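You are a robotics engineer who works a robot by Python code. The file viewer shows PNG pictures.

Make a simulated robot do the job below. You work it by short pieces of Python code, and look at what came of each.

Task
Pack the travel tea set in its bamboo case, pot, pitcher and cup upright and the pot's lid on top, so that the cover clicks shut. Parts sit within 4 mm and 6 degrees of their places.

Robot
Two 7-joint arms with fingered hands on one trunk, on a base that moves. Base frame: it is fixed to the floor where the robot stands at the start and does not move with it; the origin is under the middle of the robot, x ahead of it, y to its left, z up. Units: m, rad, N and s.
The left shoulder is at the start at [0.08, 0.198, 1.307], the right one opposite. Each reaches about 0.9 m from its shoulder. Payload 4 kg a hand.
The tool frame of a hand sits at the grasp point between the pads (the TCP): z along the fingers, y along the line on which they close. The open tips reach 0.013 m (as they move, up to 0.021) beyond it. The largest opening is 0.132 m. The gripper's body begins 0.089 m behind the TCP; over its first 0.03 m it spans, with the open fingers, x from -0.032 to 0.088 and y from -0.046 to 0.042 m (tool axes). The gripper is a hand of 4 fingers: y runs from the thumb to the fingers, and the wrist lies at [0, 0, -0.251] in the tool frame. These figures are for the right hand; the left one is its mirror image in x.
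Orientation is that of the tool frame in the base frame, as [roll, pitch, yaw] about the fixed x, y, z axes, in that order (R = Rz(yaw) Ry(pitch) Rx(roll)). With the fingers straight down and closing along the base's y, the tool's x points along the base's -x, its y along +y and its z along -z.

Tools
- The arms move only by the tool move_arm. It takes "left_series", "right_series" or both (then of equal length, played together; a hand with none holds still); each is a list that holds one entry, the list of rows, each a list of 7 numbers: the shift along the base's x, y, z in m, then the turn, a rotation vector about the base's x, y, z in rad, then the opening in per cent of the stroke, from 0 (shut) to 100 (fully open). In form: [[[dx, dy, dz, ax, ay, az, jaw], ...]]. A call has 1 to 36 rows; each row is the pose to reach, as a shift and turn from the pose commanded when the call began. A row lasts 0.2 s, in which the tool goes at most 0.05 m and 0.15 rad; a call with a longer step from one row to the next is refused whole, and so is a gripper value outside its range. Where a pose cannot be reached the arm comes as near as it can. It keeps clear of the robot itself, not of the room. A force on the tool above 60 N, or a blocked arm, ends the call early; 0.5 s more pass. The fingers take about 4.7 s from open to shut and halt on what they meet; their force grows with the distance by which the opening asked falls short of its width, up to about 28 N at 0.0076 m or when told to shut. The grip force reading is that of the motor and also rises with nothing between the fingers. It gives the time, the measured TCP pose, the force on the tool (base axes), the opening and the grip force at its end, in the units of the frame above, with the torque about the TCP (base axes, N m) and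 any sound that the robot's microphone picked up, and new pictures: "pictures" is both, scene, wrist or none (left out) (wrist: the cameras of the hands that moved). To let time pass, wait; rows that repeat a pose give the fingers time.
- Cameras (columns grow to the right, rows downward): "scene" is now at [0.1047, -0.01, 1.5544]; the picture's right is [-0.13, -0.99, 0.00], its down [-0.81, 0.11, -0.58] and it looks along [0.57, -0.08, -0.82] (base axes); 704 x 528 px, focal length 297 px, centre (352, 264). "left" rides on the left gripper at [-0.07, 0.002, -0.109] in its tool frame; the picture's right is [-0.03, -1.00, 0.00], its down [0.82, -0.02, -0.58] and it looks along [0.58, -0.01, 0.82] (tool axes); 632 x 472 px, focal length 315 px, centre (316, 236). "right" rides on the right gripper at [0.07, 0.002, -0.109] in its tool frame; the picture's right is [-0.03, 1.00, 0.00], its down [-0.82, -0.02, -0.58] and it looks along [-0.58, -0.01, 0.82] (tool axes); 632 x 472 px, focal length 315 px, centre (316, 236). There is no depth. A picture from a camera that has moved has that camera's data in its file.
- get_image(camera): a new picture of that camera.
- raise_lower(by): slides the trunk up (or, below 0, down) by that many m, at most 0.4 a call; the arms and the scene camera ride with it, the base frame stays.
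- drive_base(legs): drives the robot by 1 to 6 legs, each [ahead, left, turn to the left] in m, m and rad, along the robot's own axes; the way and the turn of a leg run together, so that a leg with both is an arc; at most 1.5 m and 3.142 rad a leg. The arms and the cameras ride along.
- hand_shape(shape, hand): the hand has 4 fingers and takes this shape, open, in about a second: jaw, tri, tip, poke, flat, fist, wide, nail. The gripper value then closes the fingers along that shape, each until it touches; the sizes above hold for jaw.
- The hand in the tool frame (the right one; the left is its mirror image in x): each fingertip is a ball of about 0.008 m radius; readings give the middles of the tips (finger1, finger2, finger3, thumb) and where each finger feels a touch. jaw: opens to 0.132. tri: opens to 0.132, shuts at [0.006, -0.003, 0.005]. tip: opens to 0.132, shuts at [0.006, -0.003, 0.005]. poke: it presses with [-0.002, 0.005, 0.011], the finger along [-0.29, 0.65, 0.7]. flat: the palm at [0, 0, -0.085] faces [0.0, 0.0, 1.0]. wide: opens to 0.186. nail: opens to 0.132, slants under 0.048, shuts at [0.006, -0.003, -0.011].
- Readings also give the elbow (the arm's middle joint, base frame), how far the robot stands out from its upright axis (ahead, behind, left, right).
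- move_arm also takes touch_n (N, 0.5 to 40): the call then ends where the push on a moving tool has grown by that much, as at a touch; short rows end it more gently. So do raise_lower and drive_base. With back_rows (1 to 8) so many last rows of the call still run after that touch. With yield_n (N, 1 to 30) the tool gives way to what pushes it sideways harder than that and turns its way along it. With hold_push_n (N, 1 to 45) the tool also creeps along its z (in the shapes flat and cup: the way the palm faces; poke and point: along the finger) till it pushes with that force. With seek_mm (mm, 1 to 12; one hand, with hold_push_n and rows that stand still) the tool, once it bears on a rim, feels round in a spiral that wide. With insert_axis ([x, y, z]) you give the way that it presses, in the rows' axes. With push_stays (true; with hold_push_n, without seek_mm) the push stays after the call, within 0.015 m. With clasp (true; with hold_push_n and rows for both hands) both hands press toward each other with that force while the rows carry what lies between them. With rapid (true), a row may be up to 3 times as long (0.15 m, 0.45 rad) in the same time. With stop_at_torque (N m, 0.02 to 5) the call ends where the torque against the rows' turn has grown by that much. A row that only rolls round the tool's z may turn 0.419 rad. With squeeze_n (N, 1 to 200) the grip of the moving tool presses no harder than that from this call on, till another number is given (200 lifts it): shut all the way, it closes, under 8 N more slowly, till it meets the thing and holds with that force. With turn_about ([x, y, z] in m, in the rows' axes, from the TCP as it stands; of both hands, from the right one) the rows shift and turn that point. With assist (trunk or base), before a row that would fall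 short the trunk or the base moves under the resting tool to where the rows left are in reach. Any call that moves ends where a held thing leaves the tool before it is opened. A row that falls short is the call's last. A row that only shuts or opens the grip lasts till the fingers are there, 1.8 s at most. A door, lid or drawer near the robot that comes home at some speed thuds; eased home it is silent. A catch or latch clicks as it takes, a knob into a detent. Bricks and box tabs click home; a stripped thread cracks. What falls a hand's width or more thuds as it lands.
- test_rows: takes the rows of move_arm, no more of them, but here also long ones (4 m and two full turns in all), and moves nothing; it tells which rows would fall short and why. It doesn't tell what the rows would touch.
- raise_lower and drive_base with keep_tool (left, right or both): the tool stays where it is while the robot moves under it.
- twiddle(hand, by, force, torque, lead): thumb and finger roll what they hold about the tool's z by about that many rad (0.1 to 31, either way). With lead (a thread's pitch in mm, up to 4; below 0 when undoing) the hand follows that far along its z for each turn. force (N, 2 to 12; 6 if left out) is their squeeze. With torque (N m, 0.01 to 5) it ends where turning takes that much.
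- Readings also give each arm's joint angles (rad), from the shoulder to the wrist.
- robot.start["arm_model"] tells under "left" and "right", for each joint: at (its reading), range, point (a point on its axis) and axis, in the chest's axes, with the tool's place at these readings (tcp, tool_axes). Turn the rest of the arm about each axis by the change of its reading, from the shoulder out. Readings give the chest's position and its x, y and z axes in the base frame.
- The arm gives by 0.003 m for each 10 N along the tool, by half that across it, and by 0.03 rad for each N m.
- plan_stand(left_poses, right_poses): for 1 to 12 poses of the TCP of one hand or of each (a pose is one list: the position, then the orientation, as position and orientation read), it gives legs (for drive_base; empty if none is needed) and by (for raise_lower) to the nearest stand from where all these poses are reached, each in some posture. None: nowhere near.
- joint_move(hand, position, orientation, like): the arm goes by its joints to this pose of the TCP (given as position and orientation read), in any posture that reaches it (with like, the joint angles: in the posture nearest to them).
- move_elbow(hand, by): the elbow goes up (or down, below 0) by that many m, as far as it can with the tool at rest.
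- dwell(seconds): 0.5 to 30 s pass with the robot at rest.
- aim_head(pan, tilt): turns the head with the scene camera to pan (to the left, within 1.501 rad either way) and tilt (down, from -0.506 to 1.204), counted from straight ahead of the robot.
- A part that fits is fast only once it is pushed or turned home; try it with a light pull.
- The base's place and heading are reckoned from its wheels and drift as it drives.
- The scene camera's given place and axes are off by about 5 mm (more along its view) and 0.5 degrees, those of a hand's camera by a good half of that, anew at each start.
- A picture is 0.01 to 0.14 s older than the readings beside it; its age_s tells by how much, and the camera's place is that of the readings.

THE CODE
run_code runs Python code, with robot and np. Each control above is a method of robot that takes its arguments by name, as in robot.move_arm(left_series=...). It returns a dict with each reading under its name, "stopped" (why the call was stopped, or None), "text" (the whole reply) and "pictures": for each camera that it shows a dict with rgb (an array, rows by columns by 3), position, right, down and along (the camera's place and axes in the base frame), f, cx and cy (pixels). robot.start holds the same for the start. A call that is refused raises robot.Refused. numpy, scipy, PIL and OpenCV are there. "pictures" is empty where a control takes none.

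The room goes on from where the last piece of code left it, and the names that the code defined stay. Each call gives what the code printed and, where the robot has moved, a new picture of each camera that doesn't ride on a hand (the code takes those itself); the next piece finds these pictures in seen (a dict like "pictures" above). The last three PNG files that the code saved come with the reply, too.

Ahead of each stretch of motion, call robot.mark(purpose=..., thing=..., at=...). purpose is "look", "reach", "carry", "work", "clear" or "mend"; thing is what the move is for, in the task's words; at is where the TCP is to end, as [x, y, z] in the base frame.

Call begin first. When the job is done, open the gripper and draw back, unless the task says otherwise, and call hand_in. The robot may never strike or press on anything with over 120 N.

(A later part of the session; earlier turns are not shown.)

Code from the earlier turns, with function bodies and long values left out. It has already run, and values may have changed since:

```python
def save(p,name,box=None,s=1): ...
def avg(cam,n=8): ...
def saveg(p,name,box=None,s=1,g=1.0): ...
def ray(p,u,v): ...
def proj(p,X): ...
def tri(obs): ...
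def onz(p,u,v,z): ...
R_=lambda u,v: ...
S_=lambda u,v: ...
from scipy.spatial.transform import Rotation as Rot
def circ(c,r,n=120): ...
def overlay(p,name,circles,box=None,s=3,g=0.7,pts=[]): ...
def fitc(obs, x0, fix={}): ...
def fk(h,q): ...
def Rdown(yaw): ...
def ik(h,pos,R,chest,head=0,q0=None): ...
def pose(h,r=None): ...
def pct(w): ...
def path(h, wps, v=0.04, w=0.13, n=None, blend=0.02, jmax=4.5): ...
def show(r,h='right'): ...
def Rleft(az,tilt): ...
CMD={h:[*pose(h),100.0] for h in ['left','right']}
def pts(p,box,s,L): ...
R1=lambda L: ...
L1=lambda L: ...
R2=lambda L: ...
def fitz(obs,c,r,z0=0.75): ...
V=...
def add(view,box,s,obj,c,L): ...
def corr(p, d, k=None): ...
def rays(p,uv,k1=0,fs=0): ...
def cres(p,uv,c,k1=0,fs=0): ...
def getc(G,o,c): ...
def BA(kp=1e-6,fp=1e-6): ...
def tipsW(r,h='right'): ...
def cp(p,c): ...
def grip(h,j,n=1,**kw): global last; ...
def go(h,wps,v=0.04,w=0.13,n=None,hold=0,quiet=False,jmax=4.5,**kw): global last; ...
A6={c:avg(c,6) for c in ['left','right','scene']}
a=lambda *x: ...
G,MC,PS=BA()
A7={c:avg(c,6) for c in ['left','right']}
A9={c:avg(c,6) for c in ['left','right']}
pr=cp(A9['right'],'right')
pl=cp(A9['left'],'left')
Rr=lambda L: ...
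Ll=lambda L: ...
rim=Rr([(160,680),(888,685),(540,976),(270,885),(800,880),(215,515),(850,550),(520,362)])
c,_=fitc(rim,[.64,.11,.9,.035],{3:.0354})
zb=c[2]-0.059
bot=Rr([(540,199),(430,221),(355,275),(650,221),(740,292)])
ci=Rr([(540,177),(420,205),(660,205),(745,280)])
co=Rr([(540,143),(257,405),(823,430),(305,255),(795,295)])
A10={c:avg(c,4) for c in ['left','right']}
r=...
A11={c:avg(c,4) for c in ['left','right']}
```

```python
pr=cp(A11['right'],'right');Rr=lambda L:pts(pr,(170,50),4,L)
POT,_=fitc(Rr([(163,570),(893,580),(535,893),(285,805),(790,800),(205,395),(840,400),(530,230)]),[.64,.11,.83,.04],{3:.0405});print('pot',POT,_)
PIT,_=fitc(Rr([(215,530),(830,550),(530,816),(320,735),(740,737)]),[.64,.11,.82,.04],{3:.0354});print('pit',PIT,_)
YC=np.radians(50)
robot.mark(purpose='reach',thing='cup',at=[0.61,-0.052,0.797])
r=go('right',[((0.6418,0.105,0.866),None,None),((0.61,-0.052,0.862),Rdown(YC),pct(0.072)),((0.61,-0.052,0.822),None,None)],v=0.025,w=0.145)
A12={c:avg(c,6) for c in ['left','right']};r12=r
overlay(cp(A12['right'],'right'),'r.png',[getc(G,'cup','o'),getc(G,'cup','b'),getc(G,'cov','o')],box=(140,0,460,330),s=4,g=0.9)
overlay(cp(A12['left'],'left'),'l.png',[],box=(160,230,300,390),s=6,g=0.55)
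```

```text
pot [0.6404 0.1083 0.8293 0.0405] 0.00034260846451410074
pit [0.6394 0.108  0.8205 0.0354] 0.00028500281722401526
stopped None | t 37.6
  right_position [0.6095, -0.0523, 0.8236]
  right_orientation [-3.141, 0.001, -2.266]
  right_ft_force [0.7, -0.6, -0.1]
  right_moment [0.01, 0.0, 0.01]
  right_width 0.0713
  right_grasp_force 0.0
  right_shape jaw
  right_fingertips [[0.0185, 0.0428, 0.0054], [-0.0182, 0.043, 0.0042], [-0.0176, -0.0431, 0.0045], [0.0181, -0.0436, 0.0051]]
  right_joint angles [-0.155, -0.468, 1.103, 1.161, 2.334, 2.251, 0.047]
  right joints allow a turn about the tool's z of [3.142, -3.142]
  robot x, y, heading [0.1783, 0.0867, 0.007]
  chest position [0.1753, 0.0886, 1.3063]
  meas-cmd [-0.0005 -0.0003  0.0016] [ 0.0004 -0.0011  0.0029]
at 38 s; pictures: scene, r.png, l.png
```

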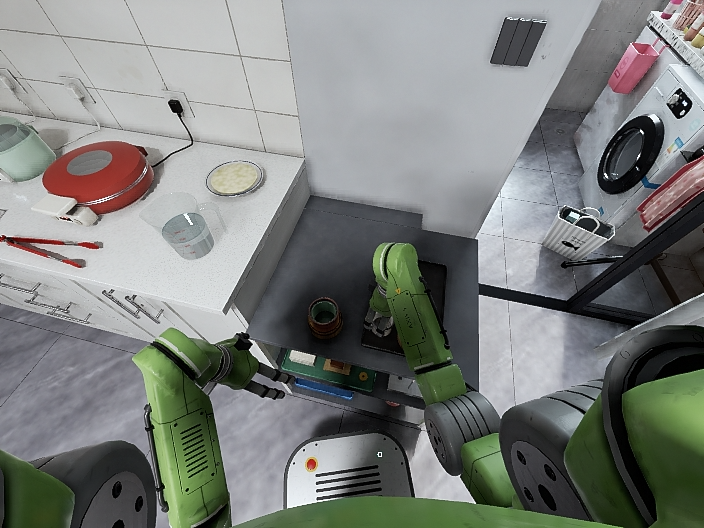

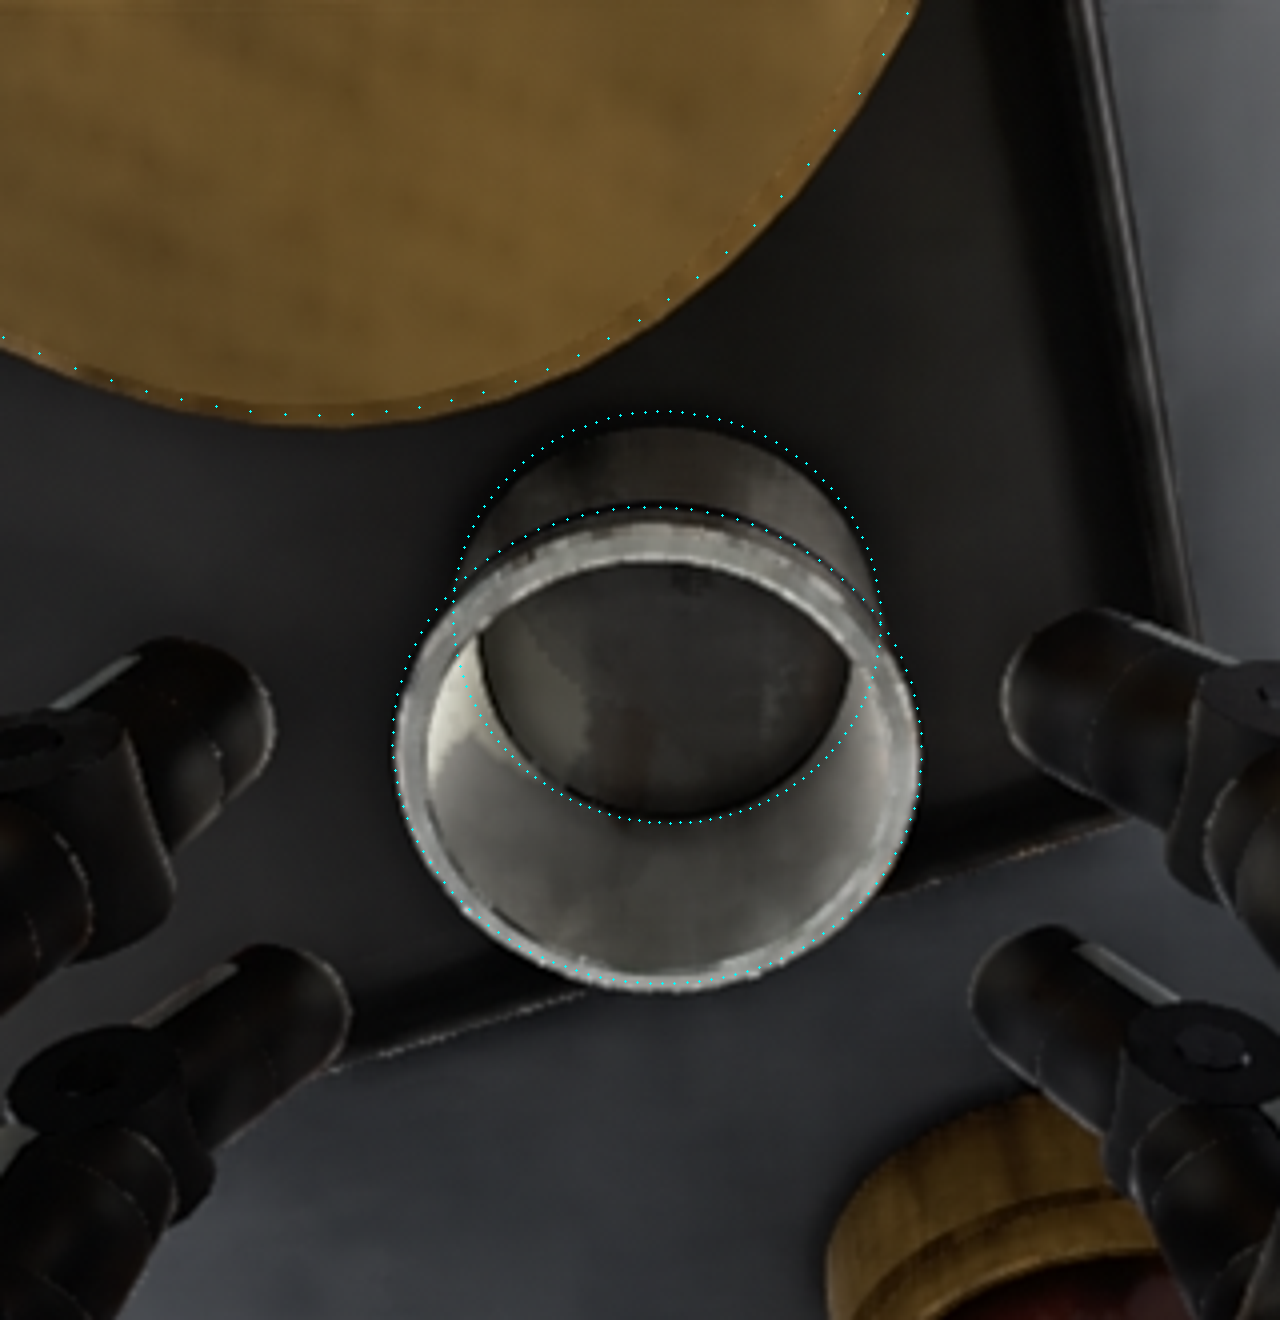

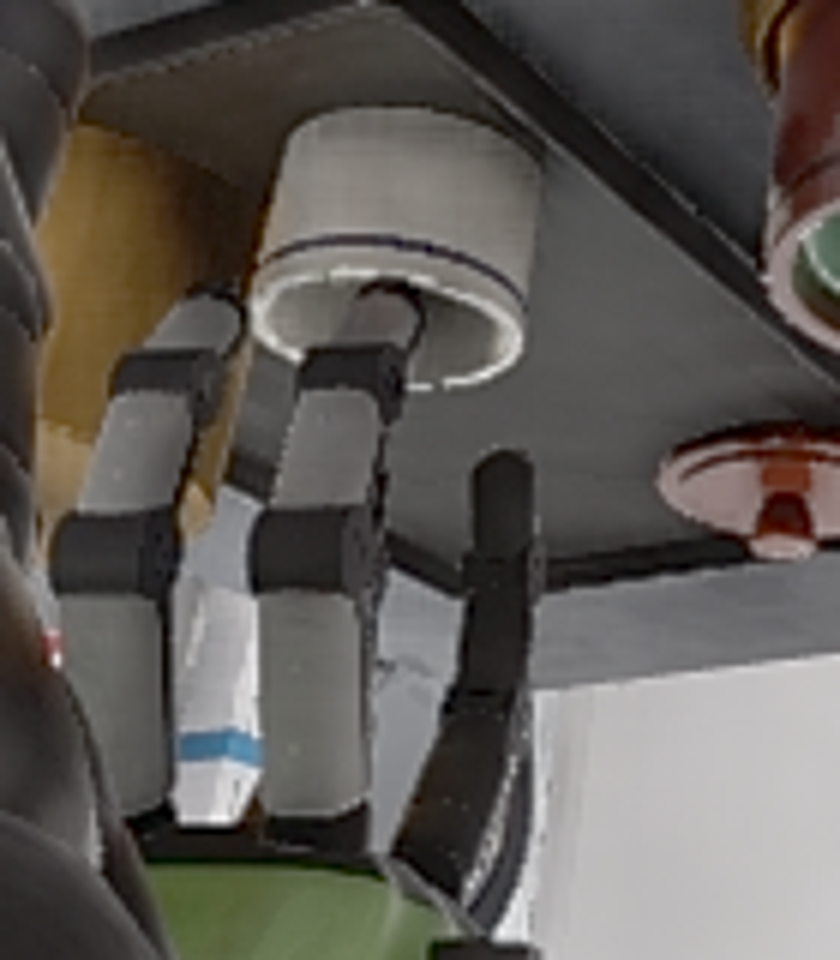

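```python
V['r12']=(A12['right'],'right',0)
a=lambda *x:add('r12',(140,0),4,*x)
co=[(396,755),(920,765),(655,521),(660,993),(465,908),(850,908),(455,605),(850,605)]
a('cup','o',co);a('cup','i',[(655,562),(427,755),(480,630),(850,657)]);a('cup','b',[(665,426),(790,465)]);a('cup','f',[(670,820),(520,755),(810,760)]);a('cov','o',[(330,428),(0,345),(640,333),(840,138),(920,5)]);a('bas','B',[(1030,1094),(900,1150)])
G,MC,PS=BA()
pr=cp(A12['right'],'right')
c,_=fitc(pts(pr,(140,0),4,co),[.61,-.05,.796,.03],{3:.0305});print(c,_)
c2,_=fitc(pts(pr,(140,0),4,co),[.61,-.05,.796,.03],{2:G['cup']['z']});print(c2,_)
```

```text
cost 294.1718956554347 485
cup {'x': 0.6098, 'y': -0.0512, 'z': 0.796, 'ro': 0.0309, 'ri': 0.0269, 'zf': 0.7567}
pot {'x': 0.6956, 'y': -0.0896, 'z': 0.8249, 'ro': 0.0411, 'ri': 0.0366, 'zf': 0.7573}
pit {'x': 0.7219, 'y': -0.1982, 'z': 0.8127, 'ro': 0.0363, 'ri': 0.0316, 'zf': 0.7562}
cov {'x': 0.5643, 'y': -0.1402, 'z': 0.8242, 'ro': 0.0503, 'zk': 0.8423, 'rk': 0.0135}
bas {'x': 0.6417, 'y': 0.1096, 'z': 0.7816, 'ro': 0.0465, 'ri': 0.0419, 'zf': 0.7541, 'zB': 0.7469, 'zS': 0.7732, 'rS': 0.0504}
lid {'x': 0.7996, 'y': -0.1285, 'z': 0.7591, 'ro': 0.0417, 'zd': 0.7605, 'rd': 0.0343, 'zk': 0.7772, 'rk': 0.0102}
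tray {'z': 0.7532}
scene [-0.0011 -0.0024 -0.0048 -0.0028 -0.0022 -0.0087 -0.     -0.    ]
left [-0.0021  0.0011  0.0002 -0.0005 -0.0016 -0.0068 -0.      0.    ]
right [ 0.006  -0.0018  0.0028  0.0013 -0.0025  0.0008  0.      0.    ]
od [ 0.0011 -0.0037  0.0052]
[[ 0.8952 -0.4421  0.7472]
 [ 0.4027 -0.268   0.7485]
 [ 0.6325  0.3464  0.7396]
 [ 0.5624 -0.0057  0.4038]
 [ 0.9793 -0.2679  0.739 ]]
[ 0.6097 -0.0515  0.797   0.0305] 0.0003897310334201947
[ 0.6101 -0.0512  0.796   0.0307] 0.000392557715675298
at 38 s; pictures: none, as the robot has not moved
```

```python
r=go('right',[((0.6102,-0.0512,0.7955),None,pct(0.064))],v=0.012)
r=grip('right',pct(0.040),squeeze_n=8)
A13={c:avg(c,4) for c in ['left','right']};r13=r
overlay(cp(A13['right'],'right'),'r.png',[getc(G,'cup','o'),getc(G,'cup','b')],box=(140,50,460,330),s=3,g=0.9)
overlay(cp(A13['left'],'left'),'l.png',[],box=(160,230,300,340),s=6,g=0.55)
```

```text
stopped None | t 38.8
  right_position [0.6098, -0.0508, 0.7965]
  right_orientation [3.141, -0.001, -2.266]
  right_ft_force [0.1, -0.2, 0.1]
  right_moment [0.03, 0.0, -0.03]
  right_width 0.0632
  right_grasp_force 0.1
  right_shape jaw
  right_fingertips [[0.0184, 0.0394, 0.0047], [-0.0176, 0.04, 0.0047], [-0.0182, -0.0407, 0.0049], [0.0177, -0.0394, 0.0054]]
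  right_joint angles [-0.159, -0.435, 1.016, 1.155, 2.391, 2.159, 0.108]
  right joints allow a turn about the tool's z of [2.967, -3.316]
  robot x, y, heading [0.1783, 0.0867, 0.007]
  chest position [0.1755, 0.0886, 1.3063]
  meas-cmd [-0.0004  0.0004  0.001 ] [-0.0004  0.0011  0.0029]
stopped None | t 40.1
  right_position [0.6099, -0.0508, 0.7967]
  right_orientation [-3.141, -0.001, -2.266]
  right_ft_force [0.3, -0.1, 1.0]
  right_mean force [-0.11, -0.01, -0.16]
  right_moment [0.02, 0.0, -0.03]
  right_width 0.0463
  right_grasp_force 7.7
  right_shape jaw
  right_fingertips [[0.0177, 0.0311, 0.0054], [-0.018, 0.0291, 0.0054], [-0.0183, -0.0303, 0.0053], [0.0185, -0.0312, 0.0051]]
  right_touch [[0.0151, 0.0261, 0.0052], [-0.0149, 0.0264, 0.0049], [-0.0148, -0.0249, 0.0048], [0.0147, -0.0257, 0.0042]]
  right_joint angles [-0.159, -0.436, 1.018, 1.157, 2.391, 2.157, 0.108]
  right joints allow a turn about the tool's z of [2.967, -3.316]
  robot x, y, heading [0.1783, 0.0867, 0.007]
  chest position [0.1756, 0.0886, 1.3062]
at 40 s; pictures: scene, r.png, l.png
```

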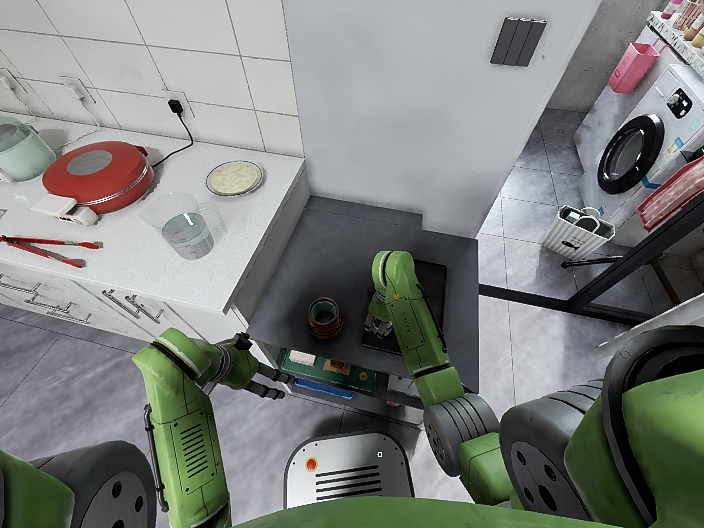

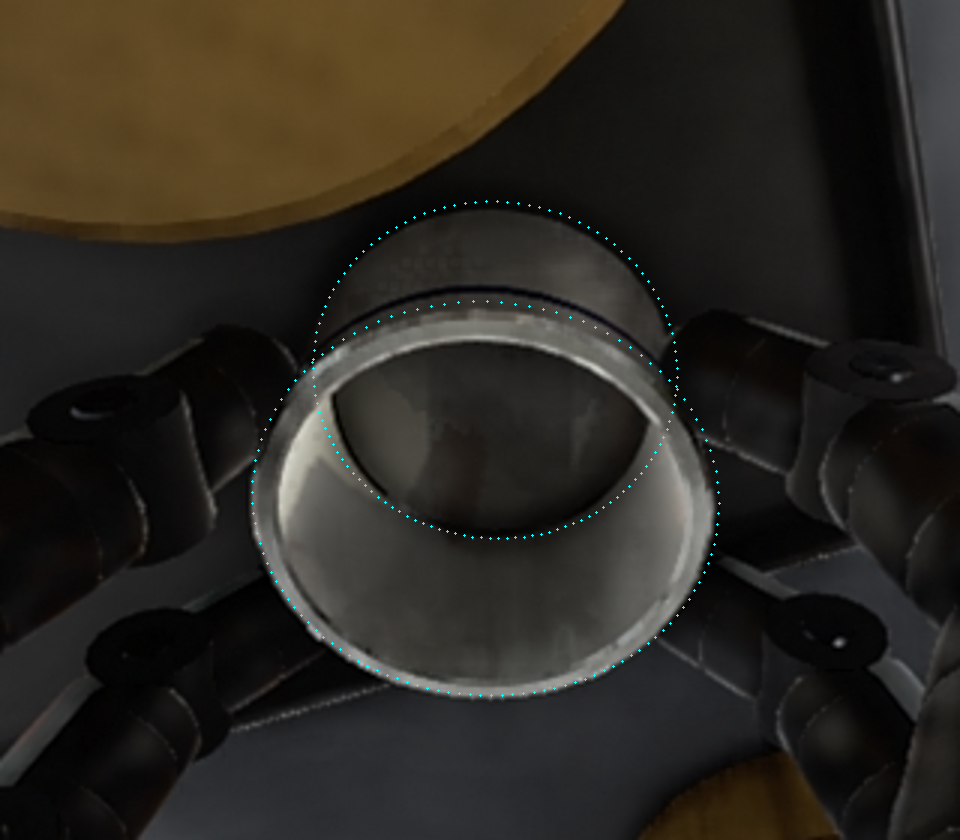

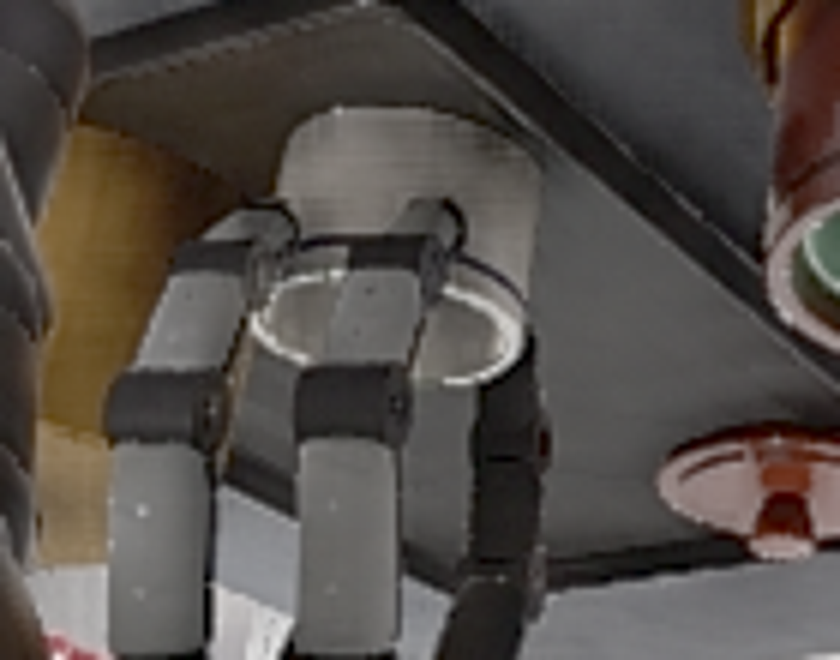

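```python
robot.mark(purpose='carry',thing='cup',at=[0.64,0.109,0.844])
r=go('right',[((0.6105,-0.0505,0.825),None,None),((0.614,-0.035,0.872),None,None),((0.626,0.03,0.892),None,None),((0.6402,0.1087,0.89),None,None),((0.6402,0.1087,0.8745),None,None)],v=0.025)
A14={c:avg(c,6) for c in ['left','right']};r14=r
overlay(cp(A14['right'],'right'),'r.png',[],box=(190,50,420,290),s=5,g=0.7)
overlay(cp(A14['left'],'left'),'l.png',[],box=(250,210,400,370),s=7,g=0.55)
```

```text
stopped None | t 42.9
  right_position [0.6384, 0.1083, 0.8759]
  right_orientation [3.141, -0.001, -2.266]
  right_ft_force [0.5, 0.0, -1.5]
  right_moment [0.01, 0.01, -0.04]
  right_width 0.0463
  right_grasp_force 8.3
  right_shape jaw
  right_fingertips [[0.018, 0.0295, 0.0053], [-0.018, 0.0291, 0.0054], [-0.0185, -0.03, 0.0043], [0.0185, -0.0312, 0.0051]]
  right_touch [[0.015, 0.026, 0.0047], [-0.0148, 0.0261, 0.0045], [-0.0153, -0.0265, 0.0051], [0.0157, -0.0255, 0.0049]]
  right_joint angles [-0.513, -0.105, 1.042, 0.941, 2.234, 2.396, 0.305]
  right joints allow a turn about the tool's z of [2.967, -3.491]
  robot x, y, heading [0.1783, 0.0867, 0.007]
  chest position [0.1755, 0.0885, 1.3073]
  meas-cmd [-0.0018 -0.0004  0.0014] [-0.0004  0.0011  0.0029]
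at 43 s; pictures: scene, r.png, l.png
```

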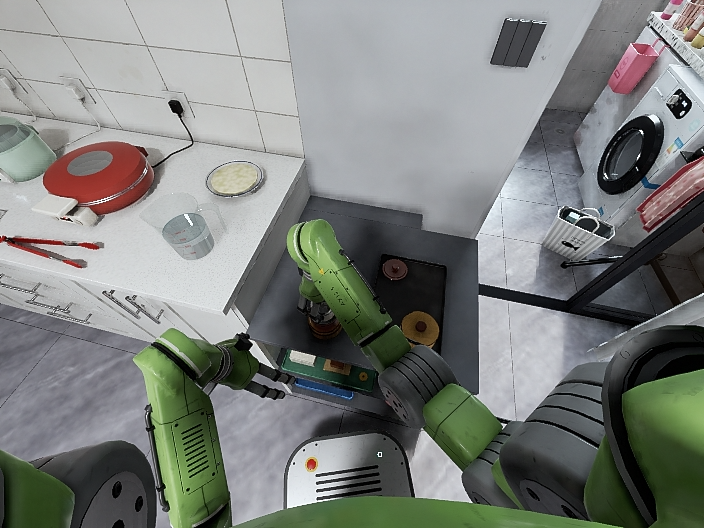

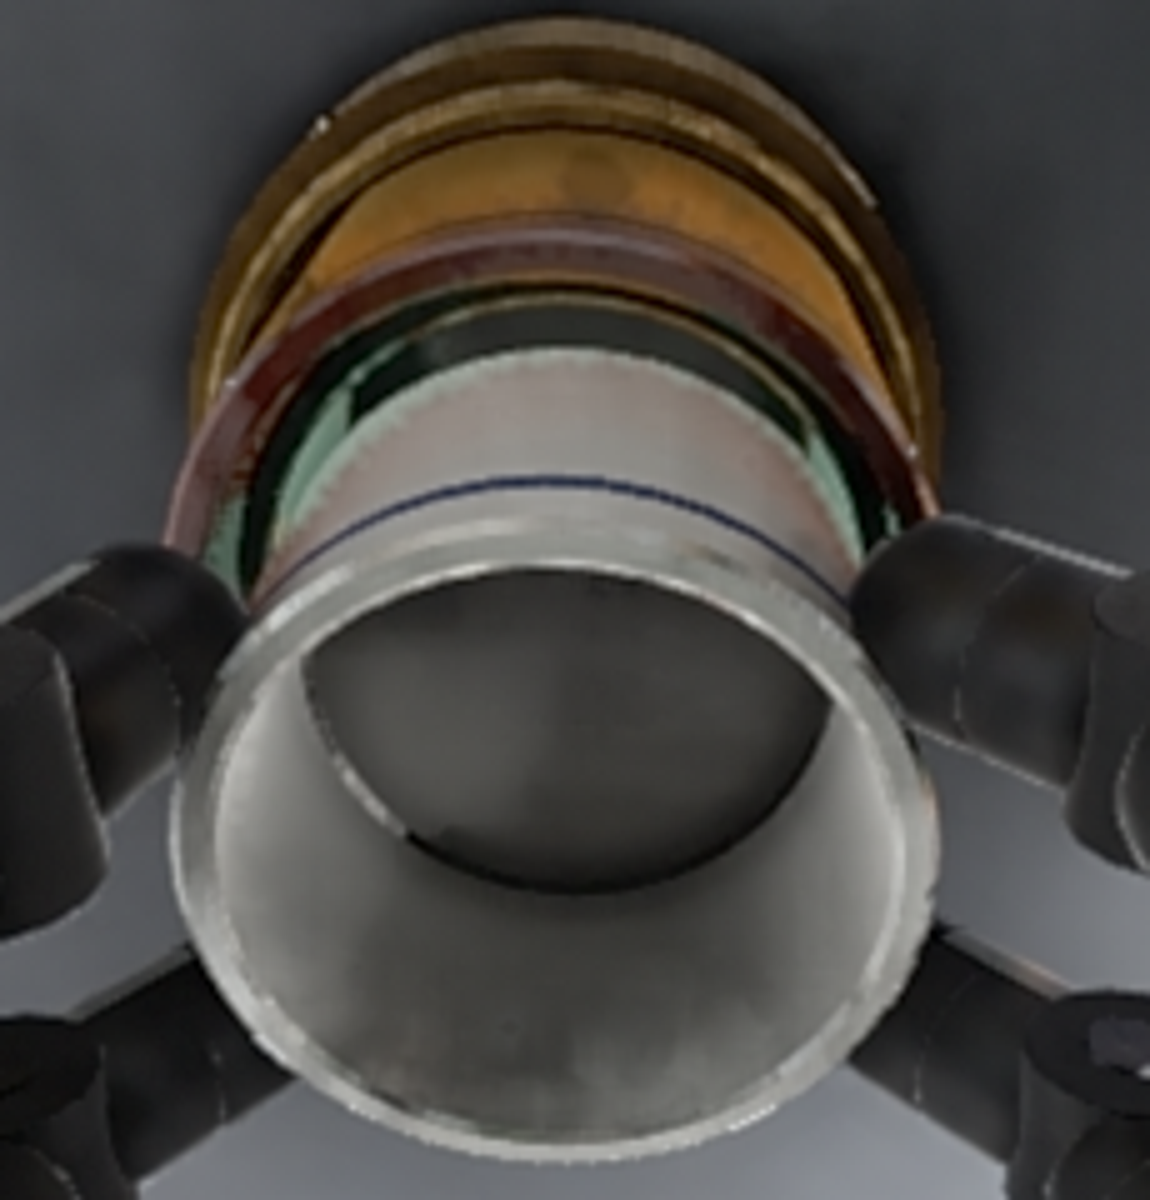

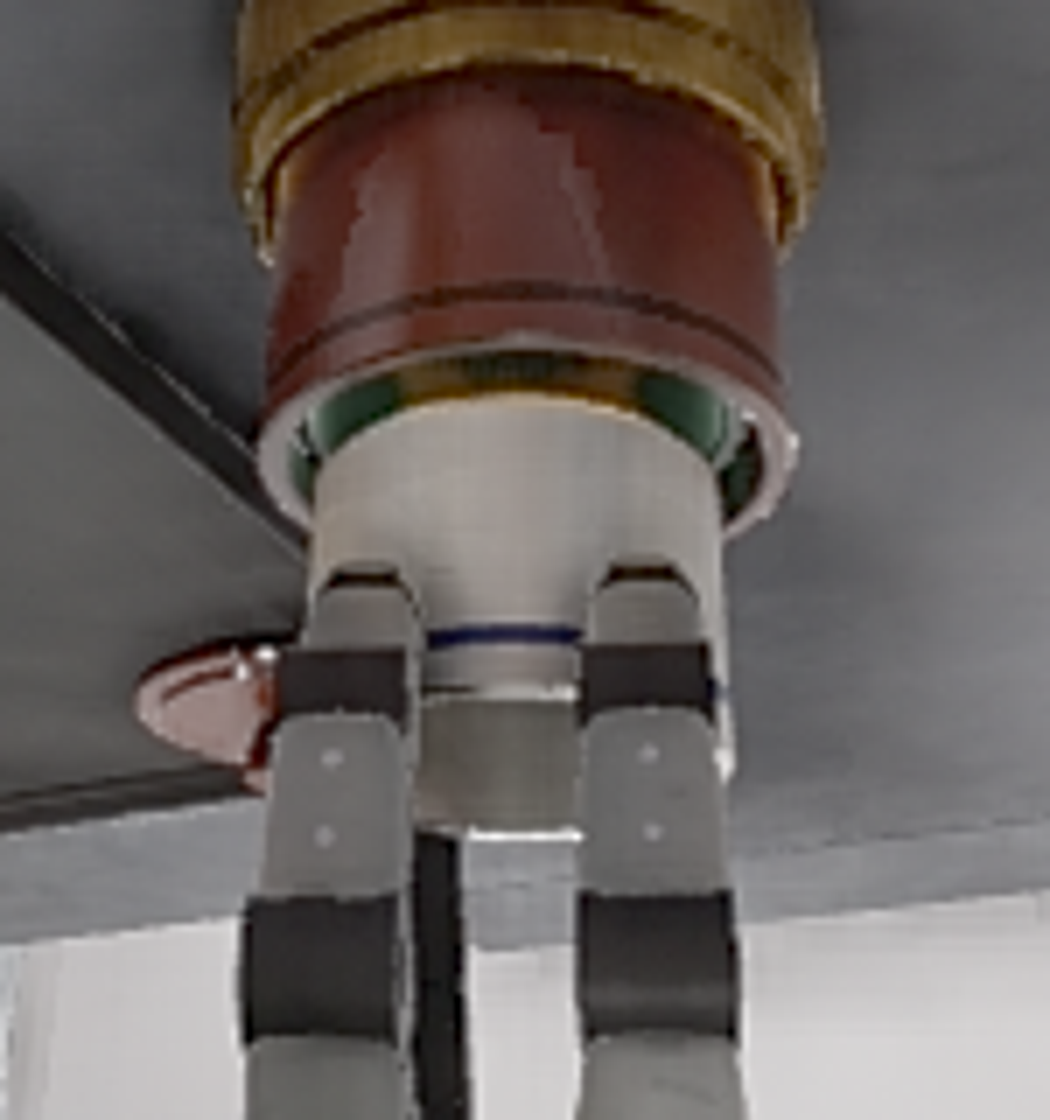

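```python
pr=cp(A14['right'],'right');pl=cp(A14['left'],'left')
Rr=lambda L:pts(pr,(190,50),5,L)
c,_=fitc(Rr([(168,830),(942,840),(570,1166),(260,1045),(850,1062),(550,520)]),[.64,.11,.87,.03],{3:.0304});print('rim',c,_)
zb=c[2]-0.0425
bot=Rr([(560,346),(420,380),(330,455),(700,375),(810,465)])
print('bot',fitc(bot,[.64,.11,zb,.04],{2:zb}),fitc(bot,[.64,.11,zb,.04],{2:zb,3:.030}))
ci=Rr([(560,304),(400,347),(290,465),(720,348),(810,432),(860,525)])
print('pit in',fitc(ci,[.64,.11,.82,.04],{2:.820}),fitc(ci,[.64,.11,.82,.04],{2:.820,3:.0316}))
print('pot out',fitc(Rr([(560,230),(164,535),(940,512),(228,385),(880,400)]),[.64,.11,.828,.04],{2:.829}))
```

```text
rim [0.6397 0.1091 0.8775 0.0304] 0.00012168753750224301
bot (array([0.6392, 0.1082, 0.835 , 0.0296]), np.float64(4.537937246094026e-05)) (array([0.6395, 0.1085, 0.835 , 0.03  ]), np.float64(7.640764503709859e-05))
pit in (array([0.6424, 0.1102, 0.82  , 0.0332]), np.float64(0.00013844789037364296)) (array([0.6409, 0.1089, 0.82  , 0.0316]), np.float64(0.0004895441945962155))
pot out (array([0.6426, 0.1096, 0.829 , 0.0414]), np.float64(0.00014152531842577653))
at 43 s; pictures: none, as the robot has not moved
```

```python
r=go('right',[((0.6415,0.1086,0.868),None,None),((0.6415,0.1086,0.838),None,None)],v=0.005,touch_n=2.5)
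A15={c:avg(c,4) for c in ['left','right']};r15=r
overlay(cp(A15['right'],'right'),'r.png',[],box=(170,50,440,320),s=3,g=0.6)
overlay(cp(A15['left'],'left'),'l.png',[],box=(250,180,400,340),s=6,g=0.55)
```

```text
stopped stopped in row 9 (right hand): the force on the tool changed by as much as was asked; the commanded pose now lies on the row's line, as far along as the tool got | t 45.3
  right_position [0.6413, 0.1092, 0.8472]
  right_orientation [3.141, -0.001, -2.266]
  right_ft_force [0.2, 0.3, -1.0]
  right_moment [-0.02, -0.01, 0.03]
  right_width 0.0459
  right_grasp_force 8.1
  right_shape jaw
  right_fingertips [[0.018, 0.0295, 0.0053], [-0.018, 0.0291, 0.0054], [-0.0185, -0.03, 0.0043], [0.0185, -0.0312, 0.0051]]
  right_touch [[0.0154, 0.0258, 0.005], [-0.0155, 0.0263, 0.0054], [-0.015, -0.0254, 0.005], [0.0152, -0.026, 0.0051]]
  right_joint angles [-0.511, -0.08, 0.937, 0.962, 2.307, 2.292, 0.377]
  right joints allow a turn about the tool's z of [2.793, -3.491]
  robot x, y, heading [0.1783, 0.0867, 0.007]
  chest position [0.1757, 0.0886, 1.3073]
  stopped in row 9 (right hand) the force on the tool changed by as much as was asked; the commanded pose now lies on the row's line, as far along as the tool got
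  meas-cmd [-0.0002  0.0006 -0.    ] [-0.0004  0.0011  0.0029]
at 45 s; pictures: scene, r.png, l.png
```

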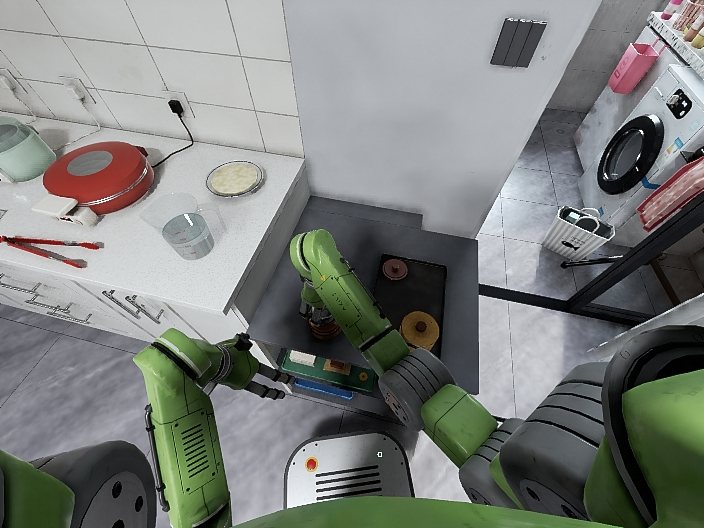

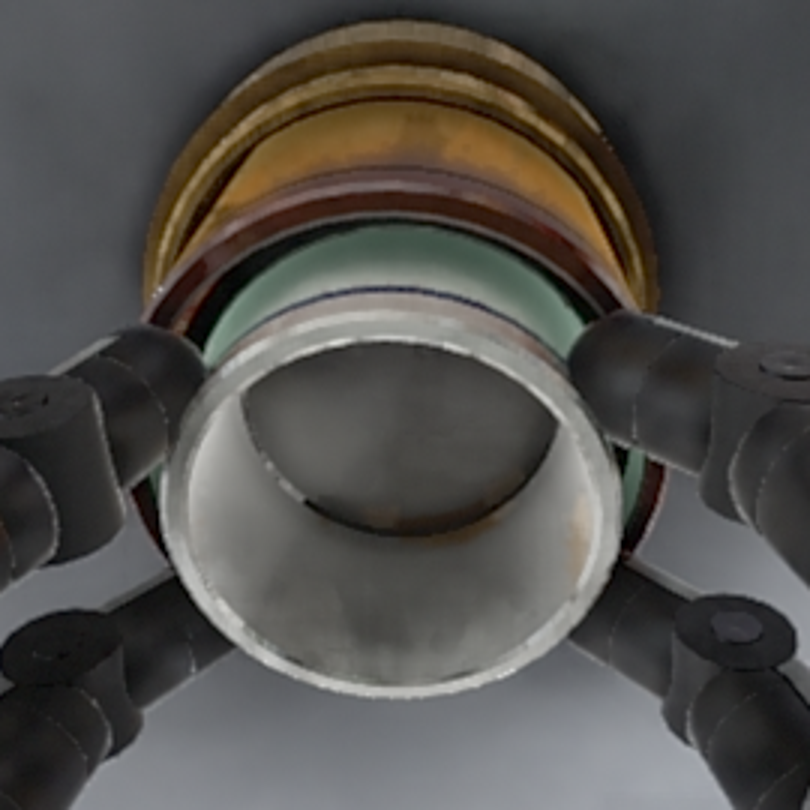

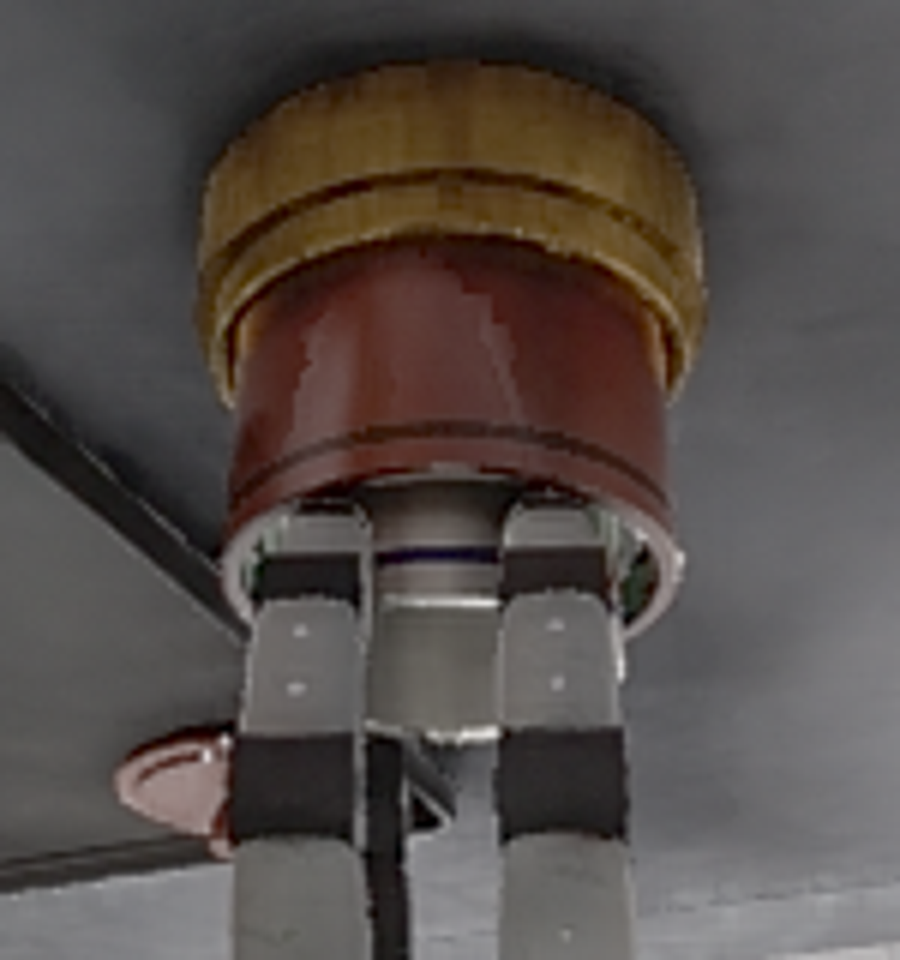

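```python
robot.mark(purpose='clear',thing='cup',at=[0.642,0.108,0.86])
last=r=robot.move_arm(right_series=[[[0,0,0,0,0,0,pct(0.046)],[0,0,0,0,0,0,pct(0.050)],[0,0,0.0005,0,0,0,pct(0.054)],[0,0,0.001,0,0,0,pct(0.058)]]]);show(r)
CMD['right'][0]=CMD['right'][0]+[0,0,0.001];CMD['right'][2]=pct(0.058)
A16={c:avg(c,6) for c in ['left','right']};r16=r
overlay(cp(A16['right'],'right'),'r.png',[],box=(170,50,440,320),s=4,g=0.6)
# lid close-ups from earlier pictures
saveg(A7['right'],'r2.png',(340,210,480,335),8,0.6)
saveg(A6['left'],'l.png',(260,290,325,330),18,0.6)
```

```text
stopped None | t 46.7
  right_position [0.6411, 0.1092, 0.8475]
  right_orientation [-3.141, -0.001, -2.266]
  right_ft_force [-0.5, 0.1, 1.0]
  right_moment [-0.01, -0.01, -0.02]
  right_width 0.0576
  right_grasp_force 0.0
  right_shape jaw
  right_fingertips [[0.0175, 0.0359, 0.0051], [-0.0182, 0.0358, 0.0048], [-0.0184, -0.0374, 0.0045], [0.0181, -0.0373, 0.0046]]
  right_joint angles [-0.511, -0.08, 0.937, 0.962, 2.307, 2.292, 0.377]
  right joints allow a turn about the tool's z of [2.793, -3.491]
  robot x, y, heading [0.1783, 0.0867, 0.007]
  chest position [0.1755, 0.0886, 1.3073]
at 47 s; pictures: scene, r.png, r2.png, l.png
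```

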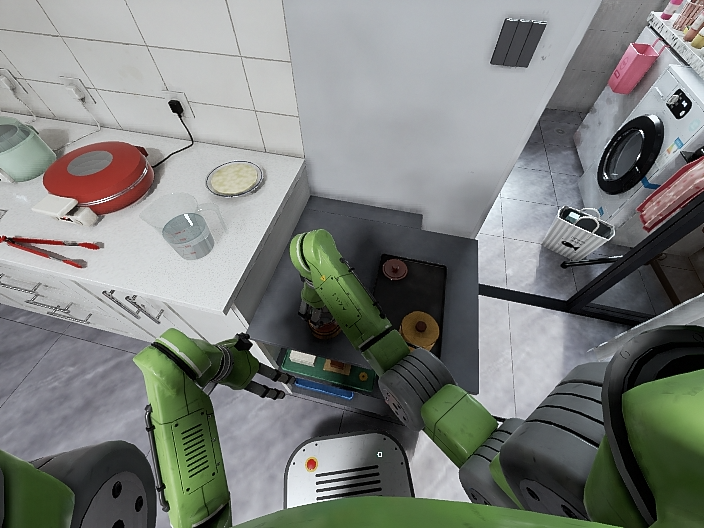

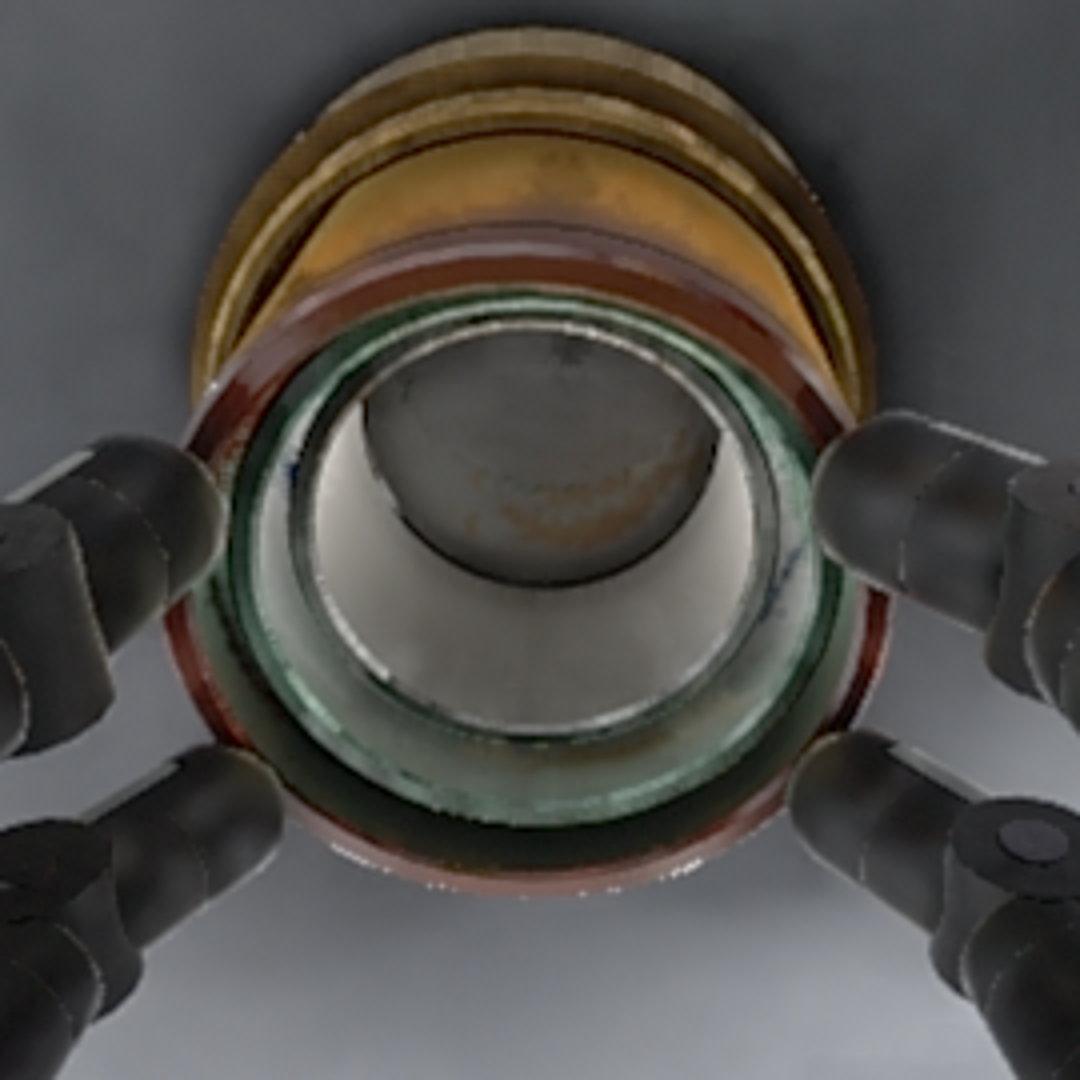

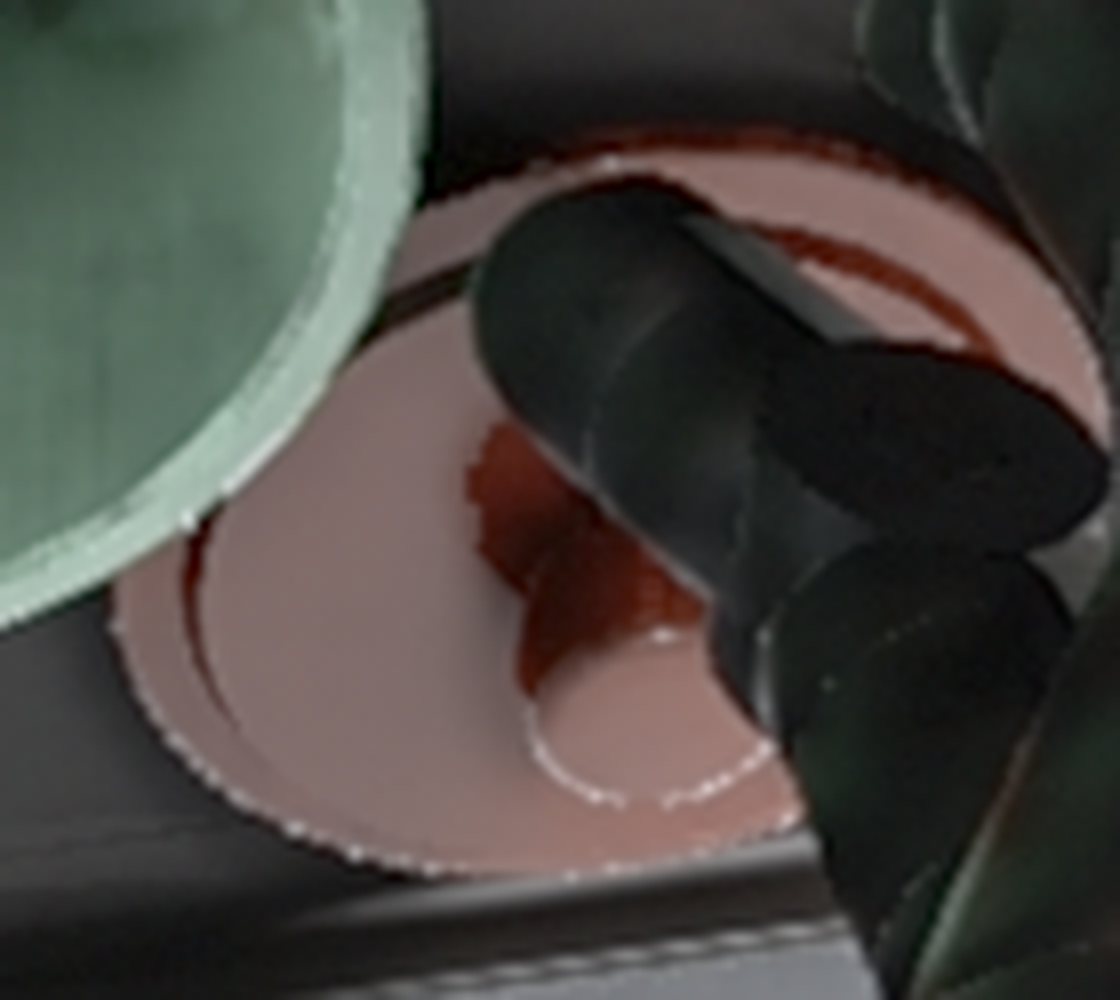

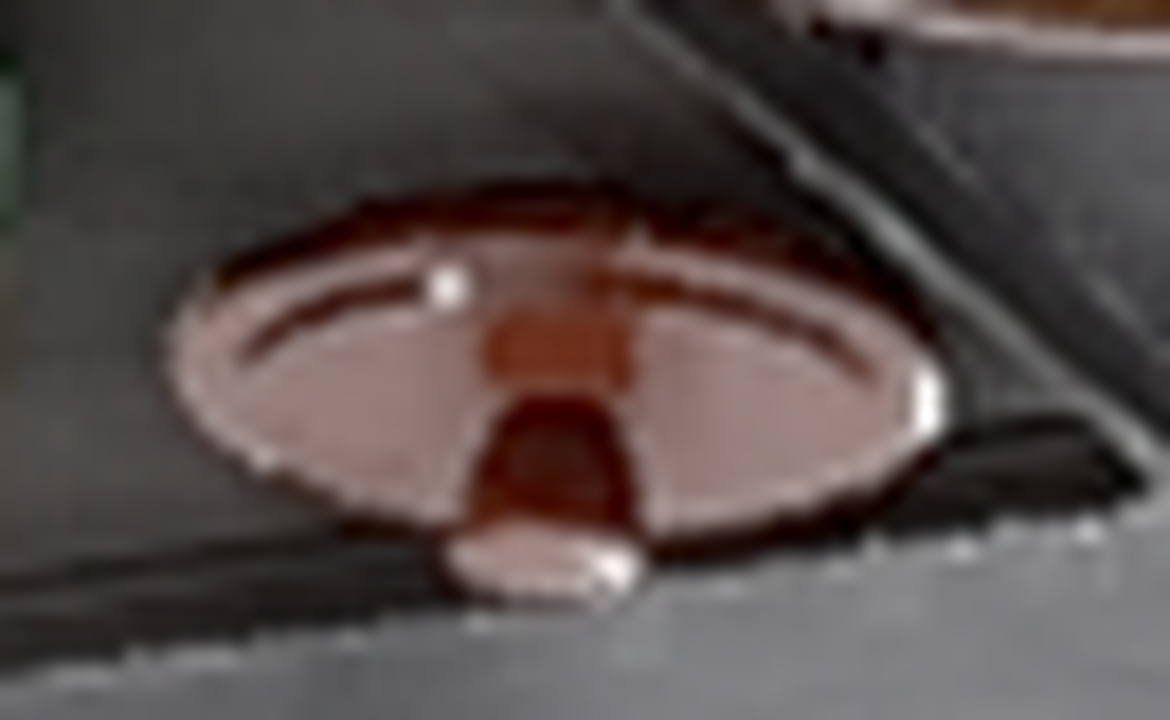

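```python
pr=cp(A16['right'],'right');Rr=lambda L:pts(pr,(170,50),4,L)
POT,_=fitc(Rr([(163,625),(892,610),(535,899),(335,850),(700,868),(210,395),(845,412),(530,240)]),[.64,.11,.83,.04],{3:.0405});print('pot',POT,_)
PIT,_=fitc(Rr([(225,540),(843,580),(530,827),(330,745),(750,745)]),[.64,.11,.82,.04],{3:.0354});print('pit',PIT,_)
CUP,_=fitc(Rr([(287,520),(779,525),(535,742),(380,688),(700,682),(370,360),(700,372)]),[.64,.11,.82,.04],{3:.0303});print('cup',CUP,_)
ch=np.array(last['chest position'])
Rx=lambda a:Rot.from_euler('x',np.radians(a)).as_matrix()
H=np.array([0.56,0.06,1.02])
RH=Rx(90)@Rdown(0);LH=Rx(-90)@Rleft(np.radians(90),0)
print(RH,LH)
def chain(h,q,poses,n=8):
    for (p0,R0),(p1,R1) in zip(poses,poses[1:]):
        for t in np.linspace(0,1,n+1)[1:]:
            R=Rot.from_rotvec(t*Rot.from_matrix(R1@R0.T).as_rotvec()).as_matrix()@R0
            q,e=ik(h,np.array(p0)*(1-t)+np.array(p1)*t,R,ch,q0=q)
        print(h,np.round(q,2),round(e,4),'elbow,wrist',fk(h,q)[2][[3,5]]+ch)
    return q
chain('right',last['right_joint angles'],[pose('right'),((0.8,-0.128,0.776),Rdown(0)),((0.78,-0.12,0.86),Rdown(0)),(H,RH)])
chain('left',last['left_joint angles'],[pose('left'),(H+[0,0.07,0],LH),(H+[0,0.023,0],LH),((0.641,0.109,0.86),Rleft(np.radians(120),0))])
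```

```text
pot [0.6412 0.1092 0.8288 0.0405] 0.0002620876219151896
pit [0.6402 0.1091 0.8203 0.0354] 0.000425357238715999
cup [0.6424 0.1103 0.8056 0.0303] 0.0003963816192607625
[[-1.  0.  0.]
 [ 0.  0.  1.]
 [ 0.  1. -0.]] [[-0. -1.  0.]
 [-0.  0. -1.]
 [ 1. -0. -0.]]
right [0.04 0.57 0.33 0.58 2.59 1.79 0.98] 0.0 elbow,wrist [[ 0.4995 -0.1175  1.0903]
 [ 0.8    -0.128   1.0273]]
right [0.02 0.34 0.68 0.72 2.38 2.18 0.79] 0.0 elbow,wrist [[ 0.4734 -0.1135  1.093 ]
 [ 0.78   -0.12    1.1113]]
right [ 0.38 -0.39  1.66  0.03  2.86  2.86 -0.2 ] 0.1731 elbow,wrist [[ 0.3541 -0.148   1.1363]
 [ 0.6189 -0.2522  1.0204]]
left [ 0.05  0.3  -0.45  2.54  2.86  2.86 -0.64] 0.2183 elbow,wrist [[0.3151 0.2891 0.9759]
 [0.5504 0.3005 1.1732]]
left [-0.08  0.24 -0.21  2.48  2.86  2.86 -0.46] 0.2152 elbow,wrist [[0.3364 0.2798 0.978 ]
 [0.5438 0.2637 1.2041]]
left [-0.43  0.53 -0.42  1.95  1.84  2.86 -0.34] 0.0 elbow,wrist [[0.3809 0.2284 0.9995]
 [0.641  0.1089 1.1114]]
at 47 s; pictures: none, as the robot has not moved
```

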